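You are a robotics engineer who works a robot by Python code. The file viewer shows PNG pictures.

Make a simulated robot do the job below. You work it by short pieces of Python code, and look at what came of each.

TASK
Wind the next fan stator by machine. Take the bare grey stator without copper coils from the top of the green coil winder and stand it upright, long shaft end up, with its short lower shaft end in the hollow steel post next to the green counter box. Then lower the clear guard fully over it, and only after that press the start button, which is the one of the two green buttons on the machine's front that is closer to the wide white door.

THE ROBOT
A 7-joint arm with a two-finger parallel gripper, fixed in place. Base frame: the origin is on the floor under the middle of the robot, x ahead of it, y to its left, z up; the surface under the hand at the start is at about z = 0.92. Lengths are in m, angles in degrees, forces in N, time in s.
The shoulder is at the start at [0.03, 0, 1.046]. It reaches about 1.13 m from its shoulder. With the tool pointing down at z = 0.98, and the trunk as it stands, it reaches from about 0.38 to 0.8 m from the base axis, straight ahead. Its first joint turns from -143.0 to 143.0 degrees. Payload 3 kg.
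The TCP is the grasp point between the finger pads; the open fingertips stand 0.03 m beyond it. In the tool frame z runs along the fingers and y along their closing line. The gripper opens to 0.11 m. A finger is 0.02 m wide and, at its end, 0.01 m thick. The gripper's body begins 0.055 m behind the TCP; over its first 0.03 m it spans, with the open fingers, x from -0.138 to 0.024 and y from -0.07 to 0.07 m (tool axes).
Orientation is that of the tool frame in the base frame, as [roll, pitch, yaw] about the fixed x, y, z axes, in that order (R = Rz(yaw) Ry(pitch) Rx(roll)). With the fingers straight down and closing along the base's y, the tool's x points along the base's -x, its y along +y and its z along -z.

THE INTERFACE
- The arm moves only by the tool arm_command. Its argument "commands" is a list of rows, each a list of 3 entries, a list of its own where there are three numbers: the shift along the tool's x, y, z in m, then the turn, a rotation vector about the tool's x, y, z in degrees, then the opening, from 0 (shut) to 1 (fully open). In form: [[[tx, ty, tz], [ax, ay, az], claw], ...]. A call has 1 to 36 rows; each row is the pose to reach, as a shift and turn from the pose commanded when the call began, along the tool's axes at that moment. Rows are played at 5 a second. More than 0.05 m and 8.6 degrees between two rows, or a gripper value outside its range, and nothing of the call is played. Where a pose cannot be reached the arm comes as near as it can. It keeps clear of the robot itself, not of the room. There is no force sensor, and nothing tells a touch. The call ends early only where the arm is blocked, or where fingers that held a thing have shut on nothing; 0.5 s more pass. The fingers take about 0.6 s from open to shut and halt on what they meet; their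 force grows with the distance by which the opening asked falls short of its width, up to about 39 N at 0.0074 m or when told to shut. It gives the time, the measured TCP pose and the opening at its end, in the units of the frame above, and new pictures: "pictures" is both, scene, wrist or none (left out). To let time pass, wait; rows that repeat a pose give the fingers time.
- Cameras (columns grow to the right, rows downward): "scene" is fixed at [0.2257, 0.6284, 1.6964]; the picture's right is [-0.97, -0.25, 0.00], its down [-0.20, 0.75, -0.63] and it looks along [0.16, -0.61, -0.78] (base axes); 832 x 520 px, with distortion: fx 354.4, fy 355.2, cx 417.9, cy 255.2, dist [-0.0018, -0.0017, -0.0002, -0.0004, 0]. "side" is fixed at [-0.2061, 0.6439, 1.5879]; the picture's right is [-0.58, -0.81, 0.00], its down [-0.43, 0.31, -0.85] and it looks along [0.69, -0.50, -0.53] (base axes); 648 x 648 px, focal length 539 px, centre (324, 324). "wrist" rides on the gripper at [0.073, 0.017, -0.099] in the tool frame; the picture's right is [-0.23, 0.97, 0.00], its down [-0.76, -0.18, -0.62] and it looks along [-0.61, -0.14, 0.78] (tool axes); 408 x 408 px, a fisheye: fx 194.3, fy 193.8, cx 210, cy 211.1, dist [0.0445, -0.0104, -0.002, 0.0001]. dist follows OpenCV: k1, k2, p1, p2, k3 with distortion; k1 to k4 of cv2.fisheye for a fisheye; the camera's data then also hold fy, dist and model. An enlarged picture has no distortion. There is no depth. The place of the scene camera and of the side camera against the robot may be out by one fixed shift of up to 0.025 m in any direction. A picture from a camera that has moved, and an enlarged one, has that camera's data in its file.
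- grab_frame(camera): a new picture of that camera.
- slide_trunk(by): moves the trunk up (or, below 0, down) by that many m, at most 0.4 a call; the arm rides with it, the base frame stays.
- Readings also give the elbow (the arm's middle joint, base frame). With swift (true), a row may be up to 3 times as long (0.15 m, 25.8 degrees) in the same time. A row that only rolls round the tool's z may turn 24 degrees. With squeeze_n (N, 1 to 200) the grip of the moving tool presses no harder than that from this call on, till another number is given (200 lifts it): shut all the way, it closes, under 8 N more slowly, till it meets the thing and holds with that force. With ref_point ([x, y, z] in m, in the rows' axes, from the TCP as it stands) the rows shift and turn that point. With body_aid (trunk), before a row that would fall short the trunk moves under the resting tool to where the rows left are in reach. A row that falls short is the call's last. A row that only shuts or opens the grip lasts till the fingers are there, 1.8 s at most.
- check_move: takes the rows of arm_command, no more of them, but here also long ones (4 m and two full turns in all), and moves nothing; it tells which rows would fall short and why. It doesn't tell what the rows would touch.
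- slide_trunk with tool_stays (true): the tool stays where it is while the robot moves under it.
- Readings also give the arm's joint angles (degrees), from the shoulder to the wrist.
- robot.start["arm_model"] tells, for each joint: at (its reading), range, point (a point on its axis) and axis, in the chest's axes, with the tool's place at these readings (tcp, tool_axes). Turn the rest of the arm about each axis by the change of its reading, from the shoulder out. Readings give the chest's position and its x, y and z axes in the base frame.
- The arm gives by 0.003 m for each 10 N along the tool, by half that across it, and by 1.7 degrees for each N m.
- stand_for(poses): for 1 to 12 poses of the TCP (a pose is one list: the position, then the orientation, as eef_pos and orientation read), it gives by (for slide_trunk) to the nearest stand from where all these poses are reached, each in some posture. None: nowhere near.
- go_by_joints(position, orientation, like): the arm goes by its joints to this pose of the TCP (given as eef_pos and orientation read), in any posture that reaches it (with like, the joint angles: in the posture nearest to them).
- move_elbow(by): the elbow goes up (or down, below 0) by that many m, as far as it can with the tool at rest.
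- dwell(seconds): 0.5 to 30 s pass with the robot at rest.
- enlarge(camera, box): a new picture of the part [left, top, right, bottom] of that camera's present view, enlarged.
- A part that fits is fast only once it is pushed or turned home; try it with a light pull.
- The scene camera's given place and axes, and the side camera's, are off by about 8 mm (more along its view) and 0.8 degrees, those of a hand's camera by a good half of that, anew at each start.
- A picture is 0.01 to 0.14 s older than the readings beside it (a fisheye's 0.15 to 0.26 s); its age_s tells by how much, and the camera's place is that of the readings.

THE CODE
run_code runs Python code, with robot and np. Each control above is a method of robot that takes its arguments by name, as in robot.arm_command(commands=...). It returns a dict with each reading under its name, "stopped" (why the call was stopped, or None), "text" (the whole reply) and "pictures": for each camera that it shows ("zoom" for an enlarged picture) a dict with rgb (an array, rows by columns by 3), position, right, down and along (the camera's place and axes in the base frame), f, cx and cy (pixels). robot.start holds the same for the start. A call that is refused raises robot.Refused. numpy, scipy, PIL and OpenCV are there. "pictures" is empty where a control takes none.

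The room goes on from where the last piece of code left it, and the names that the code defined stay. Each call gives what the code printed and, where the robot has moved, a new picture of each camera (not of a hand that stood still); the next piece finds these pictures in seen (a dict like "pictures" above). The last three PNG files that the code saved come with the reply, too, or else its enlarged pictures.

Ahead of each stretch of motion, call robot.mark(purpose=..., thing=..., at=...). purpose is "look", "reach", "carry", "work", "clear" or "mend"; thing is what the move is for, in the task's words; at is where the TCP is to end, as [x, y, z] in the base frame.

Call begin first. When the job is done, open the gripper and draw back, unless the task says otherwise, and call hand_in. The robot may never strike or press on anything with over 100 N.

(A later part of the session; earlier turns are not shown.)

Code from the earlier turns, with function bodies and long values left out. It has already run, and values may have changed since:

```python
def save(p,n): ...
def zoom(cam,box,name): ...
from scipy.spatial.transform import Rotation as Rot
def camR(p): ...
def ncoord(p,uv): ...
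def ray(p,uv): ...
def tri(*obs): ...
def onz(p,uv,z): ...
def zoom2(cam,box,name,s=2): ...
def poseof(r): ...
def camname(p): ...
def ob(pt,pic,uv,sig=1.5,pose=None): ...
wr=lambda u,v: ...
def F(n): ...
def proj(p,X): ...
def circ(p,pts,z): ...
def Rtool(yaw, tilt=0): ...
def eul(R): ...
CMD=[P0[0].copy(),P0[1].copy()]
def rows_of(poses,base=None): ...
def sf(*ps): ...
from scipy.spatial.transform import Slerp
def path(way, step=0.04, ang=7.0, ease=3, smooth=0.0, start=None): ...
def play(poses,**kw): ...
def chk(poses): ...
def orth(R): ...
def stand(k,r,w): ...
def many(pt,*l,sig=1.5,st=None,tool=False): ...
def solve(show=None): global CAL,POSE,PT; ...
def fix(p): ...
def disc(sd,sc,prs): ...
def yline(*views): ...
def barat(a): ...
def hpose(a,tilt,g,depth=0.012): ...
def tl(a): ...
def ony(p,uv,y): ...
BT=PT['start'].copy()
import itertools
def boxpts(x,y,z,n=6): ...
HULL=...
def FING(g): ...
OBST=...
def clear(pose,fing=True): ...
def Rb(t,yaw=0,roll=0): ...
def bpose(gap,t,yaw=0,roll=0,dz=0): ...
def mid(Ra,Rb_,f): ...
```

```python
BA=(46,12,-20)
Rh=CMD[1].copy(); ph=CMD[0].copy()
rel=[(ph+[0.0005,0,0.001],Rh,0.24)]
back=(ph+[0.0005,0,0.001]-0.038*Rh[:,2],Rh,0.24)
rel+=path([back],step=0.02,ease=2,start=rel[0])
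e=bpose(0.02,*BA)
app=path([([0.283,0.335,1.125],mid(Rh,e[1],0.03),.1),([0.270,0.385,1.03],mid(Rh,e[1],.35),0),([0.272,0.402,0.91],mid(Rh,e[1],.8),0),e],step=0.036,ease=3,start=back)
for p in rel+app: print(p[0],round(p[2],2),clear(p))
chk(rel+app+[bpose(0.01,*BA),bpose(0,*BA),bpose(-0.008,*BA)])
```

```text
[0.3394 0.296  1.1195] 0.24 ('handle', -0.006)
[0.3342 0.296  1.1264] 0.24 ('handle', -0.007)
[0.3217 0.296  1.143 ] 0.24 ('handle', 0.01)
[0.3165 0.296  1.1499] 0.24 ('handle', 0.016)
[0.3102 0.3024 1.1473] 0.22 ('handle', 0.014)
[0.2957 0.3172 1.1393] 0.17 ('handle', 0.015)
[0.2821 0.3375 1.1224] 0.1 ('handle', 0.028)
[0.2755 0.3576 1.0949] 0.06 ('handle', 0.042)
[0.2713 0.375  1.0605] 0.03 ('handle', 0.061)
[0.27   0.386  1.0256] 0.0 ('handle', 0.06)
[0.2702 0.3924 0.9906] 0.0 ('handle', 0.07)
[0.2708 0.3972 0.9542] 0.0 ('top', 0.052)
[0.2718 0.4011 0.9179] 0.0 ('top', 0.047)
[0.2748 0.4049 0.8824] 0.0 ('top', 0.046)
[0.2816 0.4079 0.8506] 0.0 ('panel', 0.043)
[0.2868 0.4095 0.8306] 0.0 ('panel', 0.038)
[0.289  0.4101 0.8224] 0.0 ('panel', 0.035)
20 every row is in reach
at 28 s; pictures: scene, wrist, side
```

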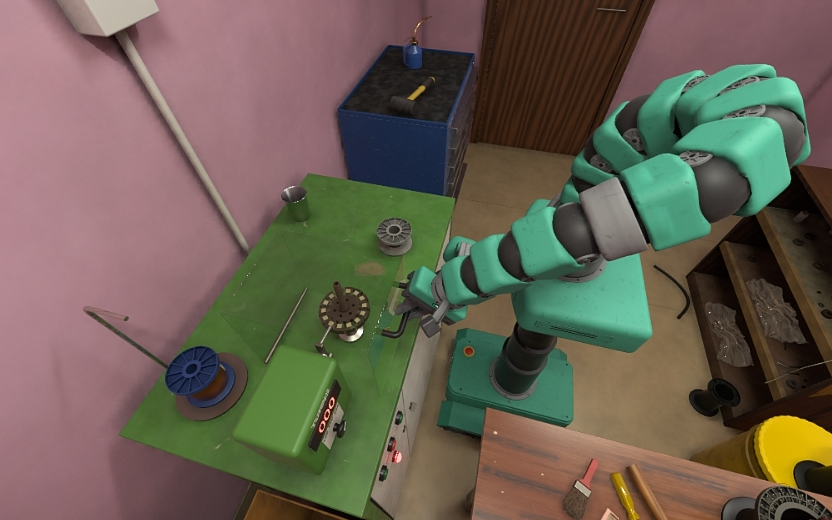

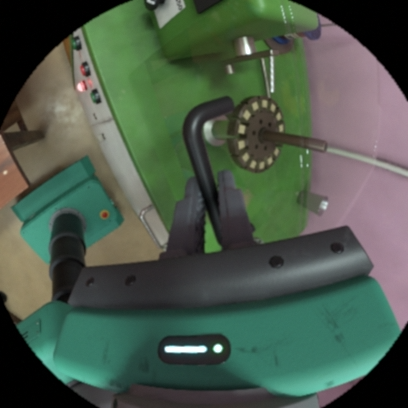

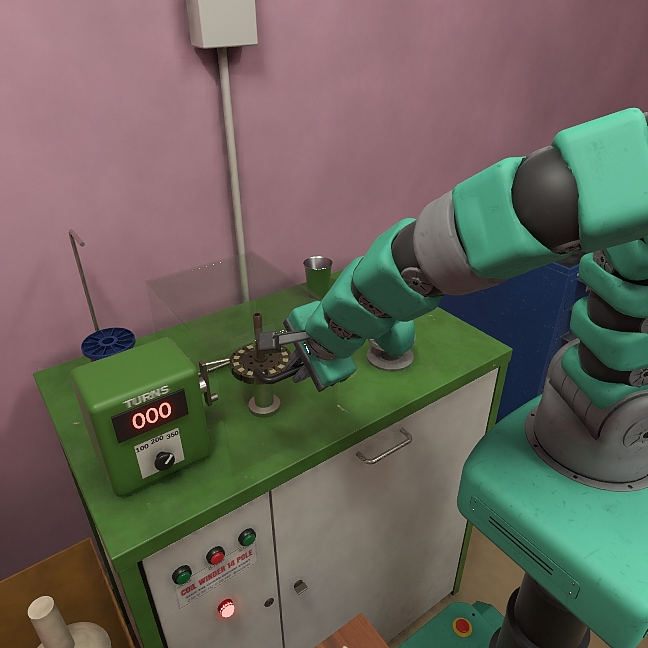

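```python
robot.mark(purpose='clear',thing='clear guard',at=[float(v) for v in back[0]])
r=play(rel)
if r['stopped'] is None and np.linalg.norm(np.array(r['eef_pos'])-back[0])<0.006:
    app=path([([0.281,0.335,1.130],mid(Rh,e[1],0.03),.1),([0.270,0.385,1.03],mid(Rh,e[1],.35),0),([0.272,0.402,0.91],mid(Rh,e[1],.8),0),e],step=0.036,ease=3)
    c=chk(app+[bpose(0.01,*BA),bpose(0,*BA),bpose(-0.008,*BA)])
    if 'would fall short' not in c['text']:
        robot.mark(purpose='reach',thing='start button',at=[float(v) for v in e[0]])
        r=play(app,pictures='wrist'); stand(11,r,r['pictures']['wrist'])
        zoom2('wrist',[130,80,310,260],'w11')
        zoom('side',[190,470,320,600],'sd11')
        zoom('scene',[350,370,490,458],'sc11')
        for n in ['w11','sd11','sc11']: print(n,[(k,proj(F(n),PT[k]).round(1)) for k in ['start','stop']])
```

```text
t: 30.1
eef_pos: [0.317, 0.2956, 1.1489]
orientation: [142.6, -0.6, 90.0]
grip_width: 0.0267
joint angles: [-66.4, 1.6, -28.5, 35.8, 51.4, 8.7, 122.8]
elbow: [-0.0201, 0.2447, 1.4657]
joints allow a turn about the tool's z of: [60.0, -360.0]
trunk travel left (down, up): [-0.424, 0.066]
chest position: [0.0006, 0.0001, 1.1282]
chest axes: [[1.0, 0.0, -0.0001], [0.0, 1.0, 0.0], [0.0001, 0.0, 1.0]]
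16 every row is in reach
t: 33.2
eef_pos: [0.2914, 0.4125, 0.823]
orientation: [135.6, -14.7, 88.0]
grip_width: 0.0
joint angles: [-69.8, 21.5, -24.8, 31.3, 76.4, -8.8, 140.4]
elbow: [0.0117, 0.3956, 1.1993]
joints allow a turn about the tool's z of: [80.0, -310.0]
trunk travel left (down, up): [-0.424, 0.066]
chest position: [-0.0005, 0.0006, 1.1289]
chest axes: [[1.0, 0.0, -0.0001], [0.0, 1.0, -0.0003], [0.0001, 0.0003, 1.0]]
stand 11 [0.2914 0.4125 0.823 ] [0.2912 0.4141 0.8213] cmd [0.289  0.4101 0.8224] [135.6 -14.7  88. ] [135.6349 -14.5318  87.896 ]
w11 [('start', array([460.9, 479.9])), ('stop', array([344.6, 201.7]))]
sd11 [('start', array([295.7, 349.4])), ('stop', array([137.7, 442.4]))]
sc11 [('start', array([308. , 285.6])), ('stop', array([264.9, 442.2]))]
at 33 s; pictures: scene, wrist, side, w11.png, sd11.png, sc11.png
```

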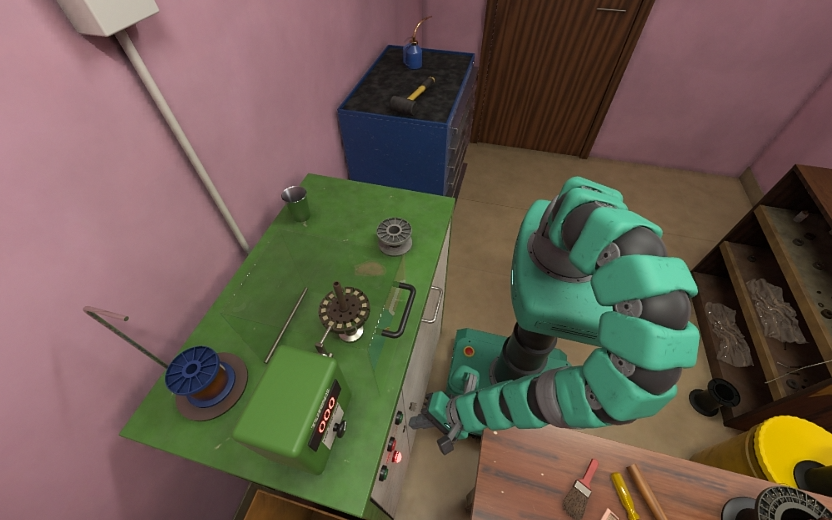

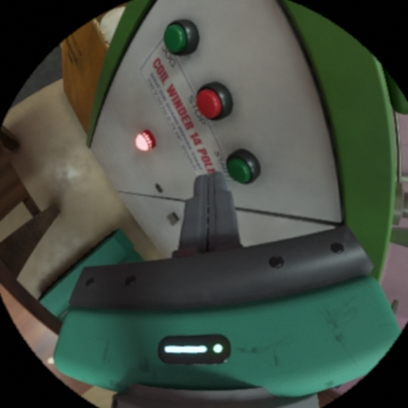

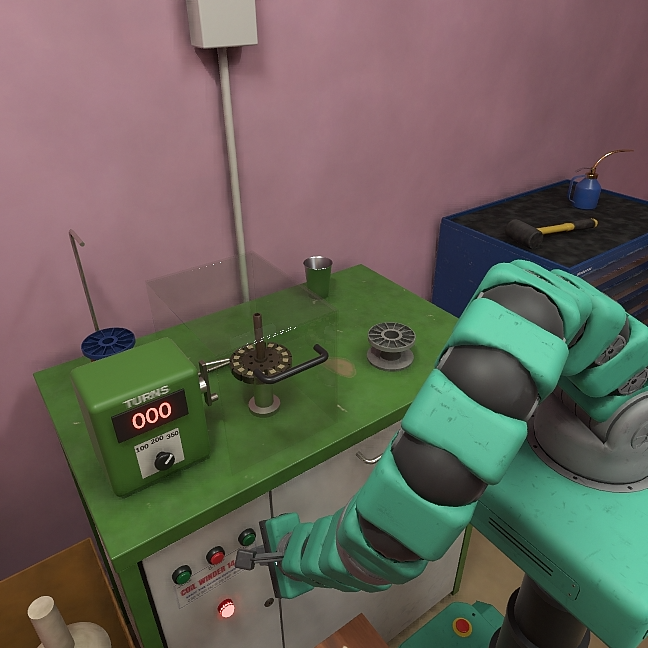

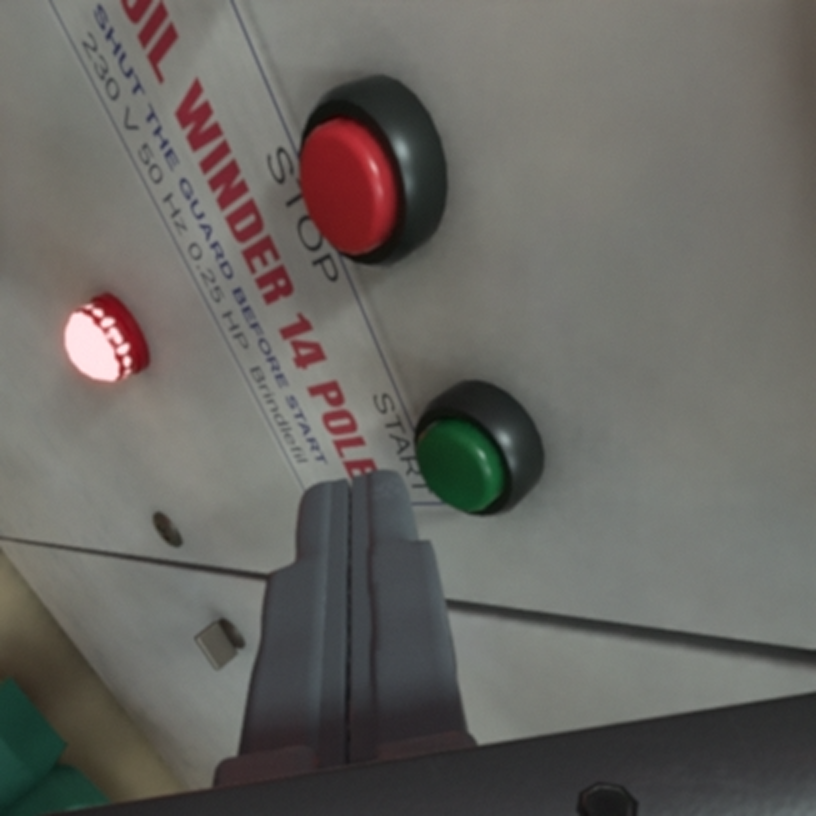

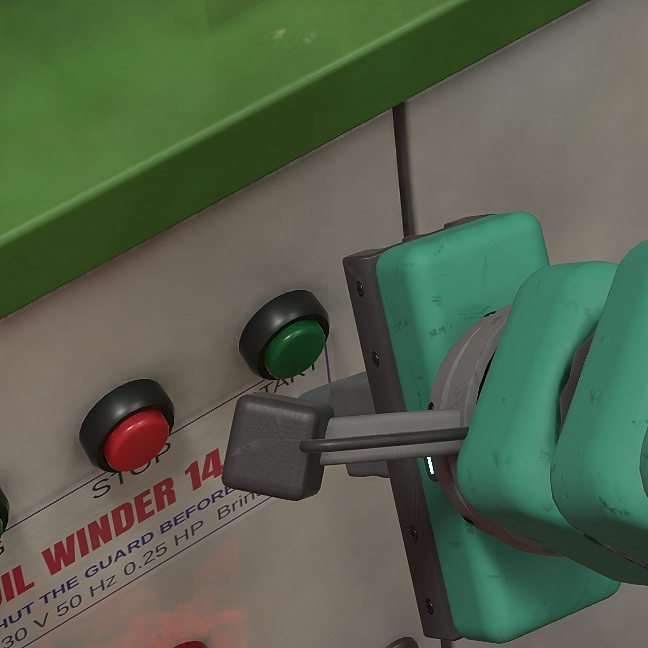

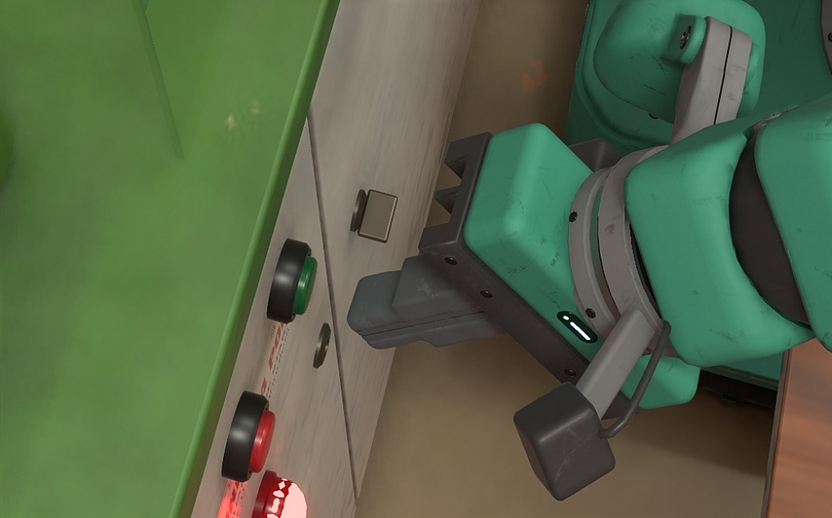

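```python
many('start',('w11',(458,466)),st=11,sig=2)
many('stop',('w11',(345,187)),st=11,sig=2)
many('latch',('w11',(215,644)),st=11,sig=2)
for k,a,b in [('s1',(360,288.5),(451,261)),('s2',(375.5,358.5),(486,294)),('s3',(413.5,533.5),(570,373)),('s4',(429.5,605.5),None)]:
    many(k,('sd11',a),st=11,tool=True,sig=1.2)
    if b: many(k,('sc11',b),st=11,tool=True,sig=1.2)
solve(['start','stop','post'])
BT=PT['start'].copy(); print('touch pose',bpose(0,*BA)[0],eul(bpose(0,*BA)[1]))
zoom('side',[135,240,355,500],'gd_sd'); zoom('scene',[290,260,450,360],'gd_sc')
print('guard corner',tri((F('sd11'),(211,26)),(F('sc11'),(182,158))))
```

```text
cost 17.62828693861443 table z 0.9189696752882677
scene [-0.0085 -0.0104 -0.009 ] [ 0.2457 -0.2932  0.2658]
side [ 0.0023 -0.0102 -0.0078] [-0.4317 -0.3514  0.2856]
wrist [-0.0009 -0.0007 -0.0003] [ 0.2443 -0.1437  0.4841]
pose 0 [0.4077 0.0298 1.389 ] [-179.9356    0.0803  179.9711]
pose 1 [ 0.659  -0.0643  1.1095] [-179.9466   -0.1722   90.181 ]
pose 2 [ 0.6612 -0.0657  1.0199] [-179.908     0.3433   89.7376]
pose 3 [0.501  0.278  1.1434] [-179.7794    0.4798   89.6416]
pose 4 [0.5019 0.2813 1.1256] [-179.9209    0.3443   89.6601]
pose 5 [0.4999 0.2815 1.1122] [-179.829     0.3467   89.7472]
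pose 6 [0.4985 0.281  1.0968] [-179.9505    0.3365   89.6748]
pose 7 [0.753  0.2939 1.3151] [147.3055   0.3953  89.6674]
pose 8 [0.778  0.2961 1.2769] [146.8956  -0.1324  90.3445]
pose 9 [0.3645 0.2963 1.1578] [143.1751  -0.3134  89.9364]
pose 10 [0.3405 0.2948 1.1206] [142.5776  -0.5314  90.0021]
pose 11 [0.2903 0.4127 0.8223] [135.5929 -14.5613  87.9352]
start [0.3373 0.4145 0.8073] [0.0014 0.0011 0.0018]
stop [0.3373 0.4734 0.8073] [0.0014 0.0009 0.0017]
post [0.5001 0.2808 1.0191] [0.0007 0.0007 0.0009]
[]
touch pose [0.3102 0.411  0.8222] [135.7817 -14.2426  87.811 ]
guard corner (array([0.3814, 0.4111, 0.9231]), array([0.0002, 0.0002]))
at 33 s; pictures: gd_sd.png, gd_sc.png
```

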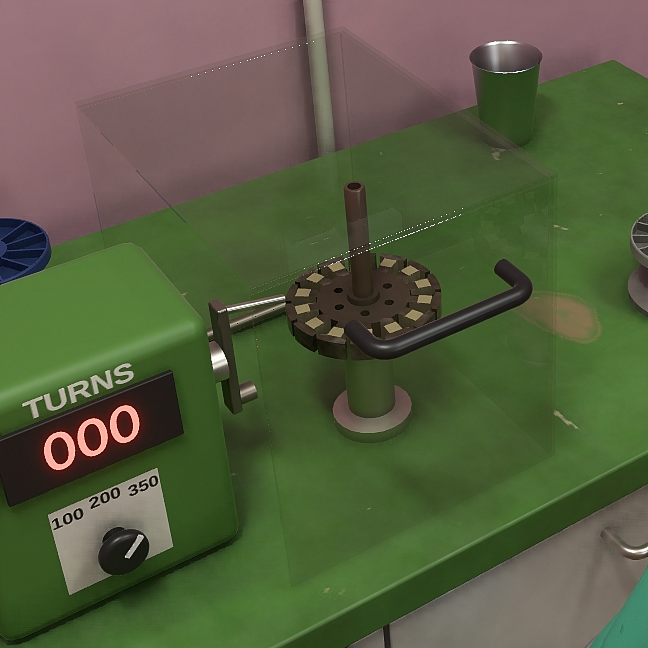

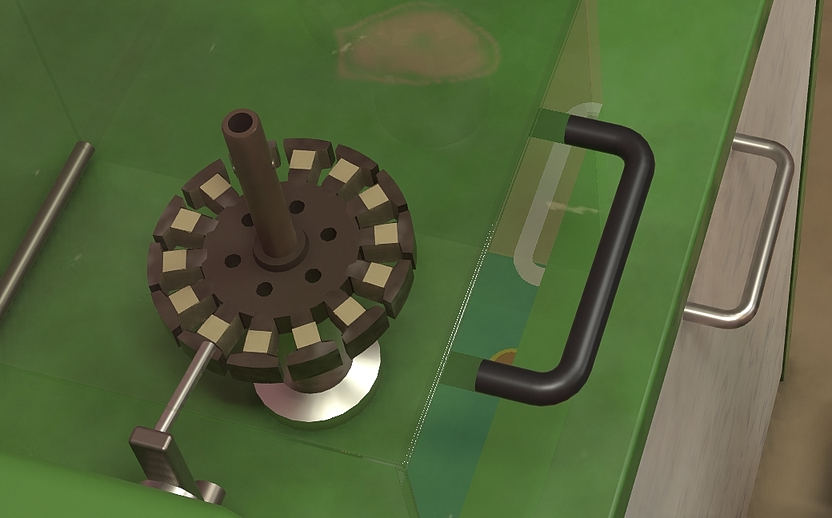

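```python
CMD[0]=POSE[11][0].copy()
ps=[bpose(gp,*BA) for gp in (0.015,0.008,0.002,-0.002,-0.005,-0.007)]
c=chk(ps)
if 'would fall short' not in c['text']:
    robot.mark(purpose='work',thing='start button',at=[float(v) for v in ps[-1][0]])
    r=play(ps,pictures='wrist'); stand(12,r,r['pictures']['wrist'])
    zoom2('wrist',[130,80,310,260],'w12')
    zoom('scene',[350,370,490,458],'sc12')
    zoom('side',[90,280,320,510],'sd12')
```

```text
6 every row is in reach
t: 34.4
eef_pos: [0.3131, 0.4103, 0.8241]
orientation: [136.0, -14.5, 87.8]
grip_width: 0.0
joint angles: [-65.8, 21.4, -25.2, 31.1, 72.5, -8.9, 141.1]
elbow: [0.0341, 0.3995, 1.201]
joints allow a turn about the tool's z of: [80.0, -310.0]
trunk travel left (down, up): [-0.424, 0.066]
chest position: [-0.0006, 0.0001, 1.1284]
chest axes: [[1.0, 0.0, 0.0007], [0.0, 1.0, 0.0001], [-0.0007, -0.0001, 1.0]]
stand 12 [0.3131 0.4103 0.8241] [0.3109 0.4113 0.8219] cmd [0.3172 0.411  0.8222] [136.  -14.5  87.8] [135.9212 -14.3959  87.8898]
at 35 s; pictures: scene, wrist, side, w12.png, sc12.png, sd12.png
```

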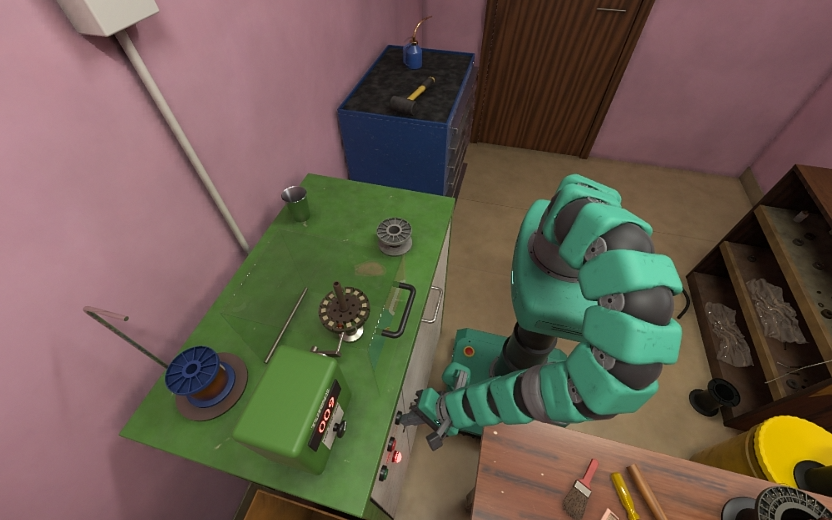

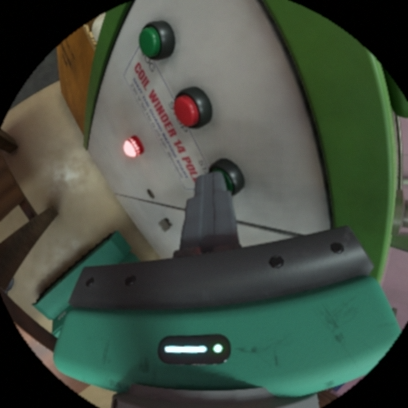

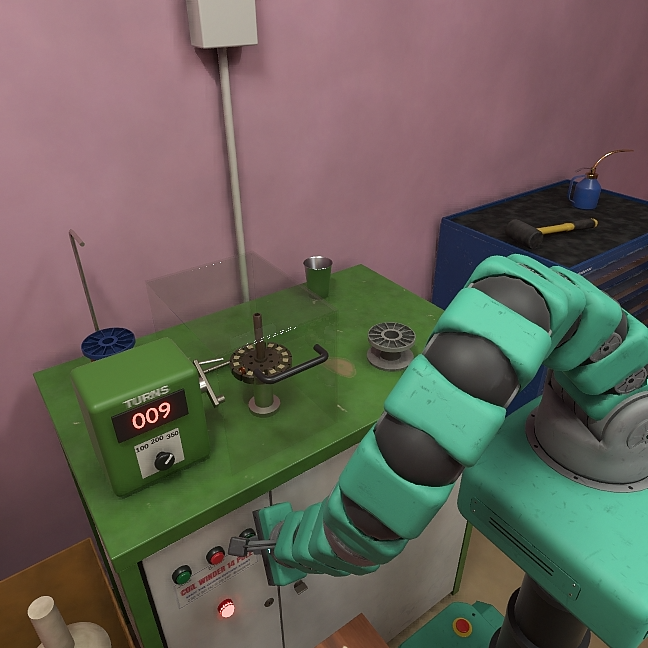

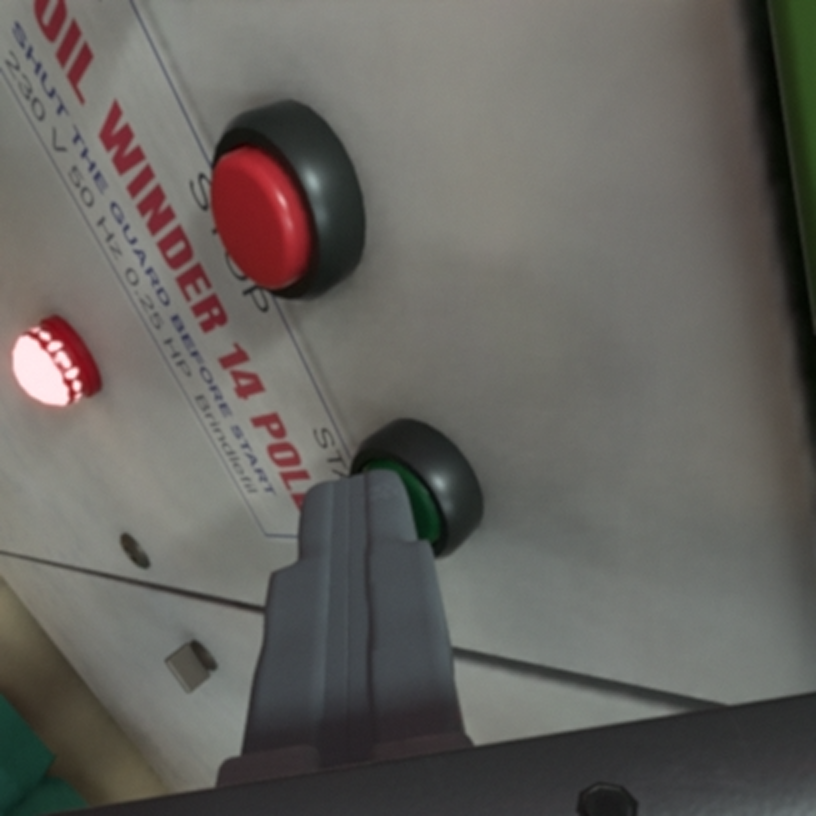

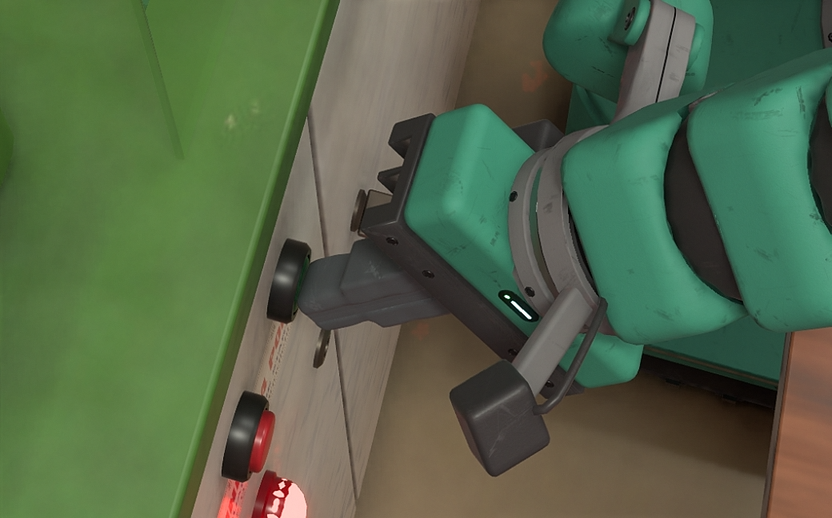

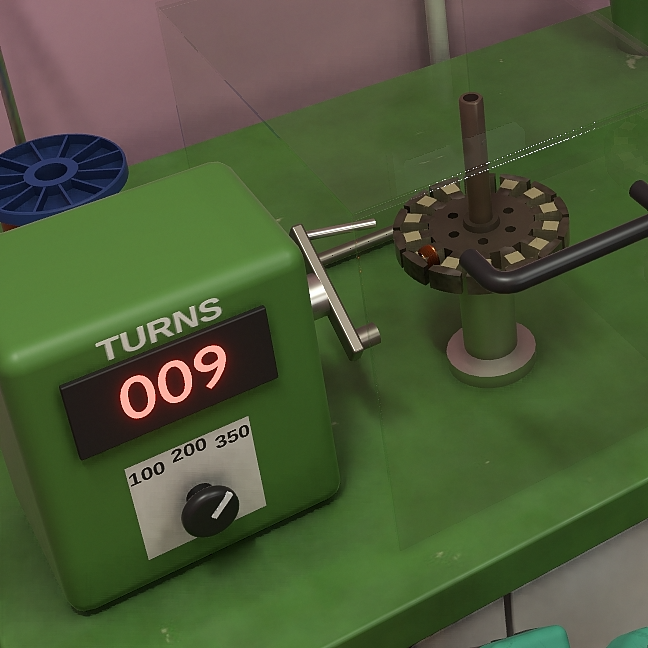

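```python
Rq=CMD[1].copy(); Re=Rb(40,14,-20)
end=[0.215,0.405,0.94]
ps=path([([0.275,0.409,0.835],Rq,0.0),([0.238,0.406,0.885],mid(Rq,Re,.5),0.45),(end,Re,1.0)],step=0.028,ease=3)
for p in ps: print(p[0],round(p[2],2),clear(p))
c=chk(ps)
if 'would fall short' not in c['text'] and min(clear(p)[1] for p in ps)>0.008:
    robot.mark(purpose='clear',thing='start button',at=end)
    r=play(ps)
    zoom('side',[90,280,320,510],'sd13')
```

```text
[0.3094 0.4107 0.8231] 0.0 ('panel', 0.015)
[0.2917 0.4099 0.8275] 0.0 ('panel', 0.033)
[0.2691 0.4086 0.8391] 0.06 ('stop', 0.051)
[0.2499 0.4069 0.8636] 0.28 ('top', 0.062)
[0.2346 0.4058 0.8914] 0.52 ('top', 0.063)
[0.2231 0.4052 0.9164] 0.77 ('top', 0.065)
[0.2171 0.405  0.933 ] 0.93 ('top', 0.068)
[0.215 0.405 0.94 ] 1.0 ('top', 0.071)
8 every row is in reach
t: 39.1
eef_pos: [0.2163, 0.4031, 0.9397]
orientation: [141.3, -12.9, 88.3]
grip_width: 0.1098
joint angles: [-85.7, 14.1, -22.3, 35.2, 69.9, -2.8, 143.5]
elbow: [-0.0666, 0.3491, 1.3179]
joints allow a turn about the tool's z of: [90.0, -360.0]
trunk travel left (down, up): [-0.424, 0.066]
chest position: [-0.0002, -0.0, 1.1292]
chest axes: [[1.0, 0.0, -0.0004], [0.0, 1.0, -0.0001], [0.0004, 0.0001, 1.0]]
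at 39 s; pictures: scene, wrist, side, sd13.png
```

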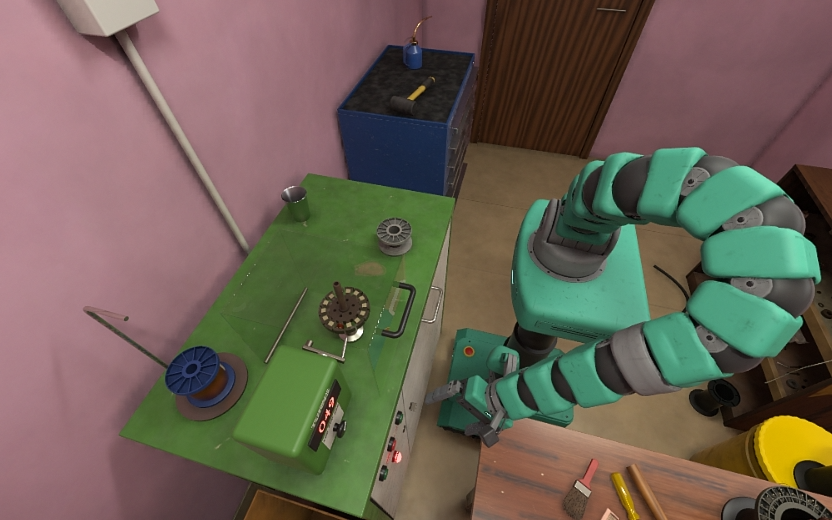

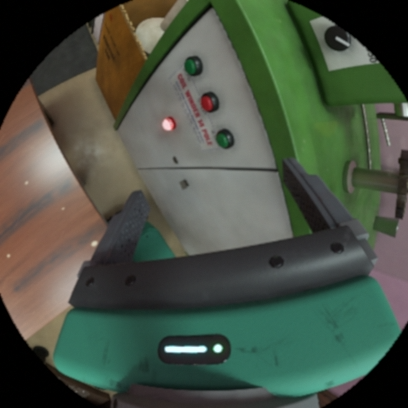

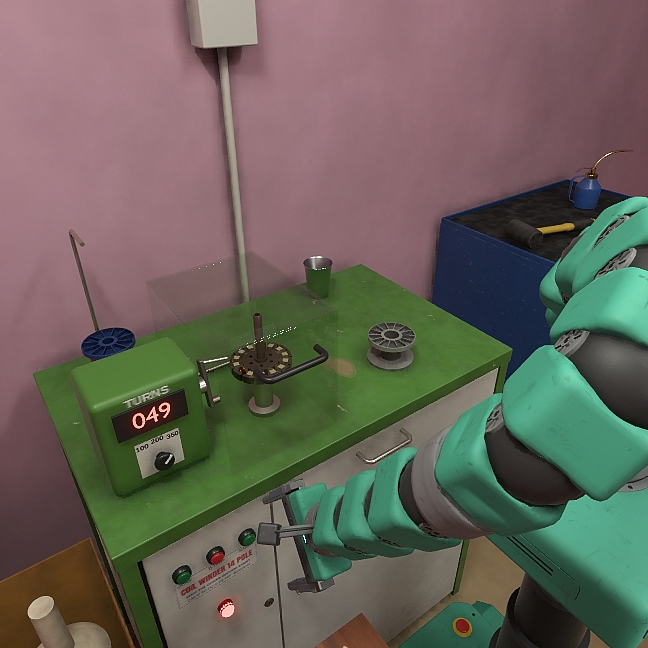

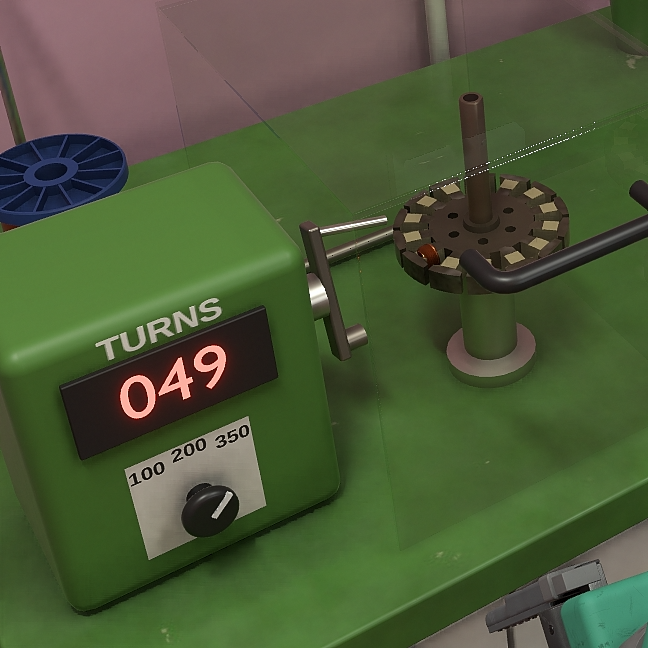

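Request:
hand_in()

```text
Handed in.
```

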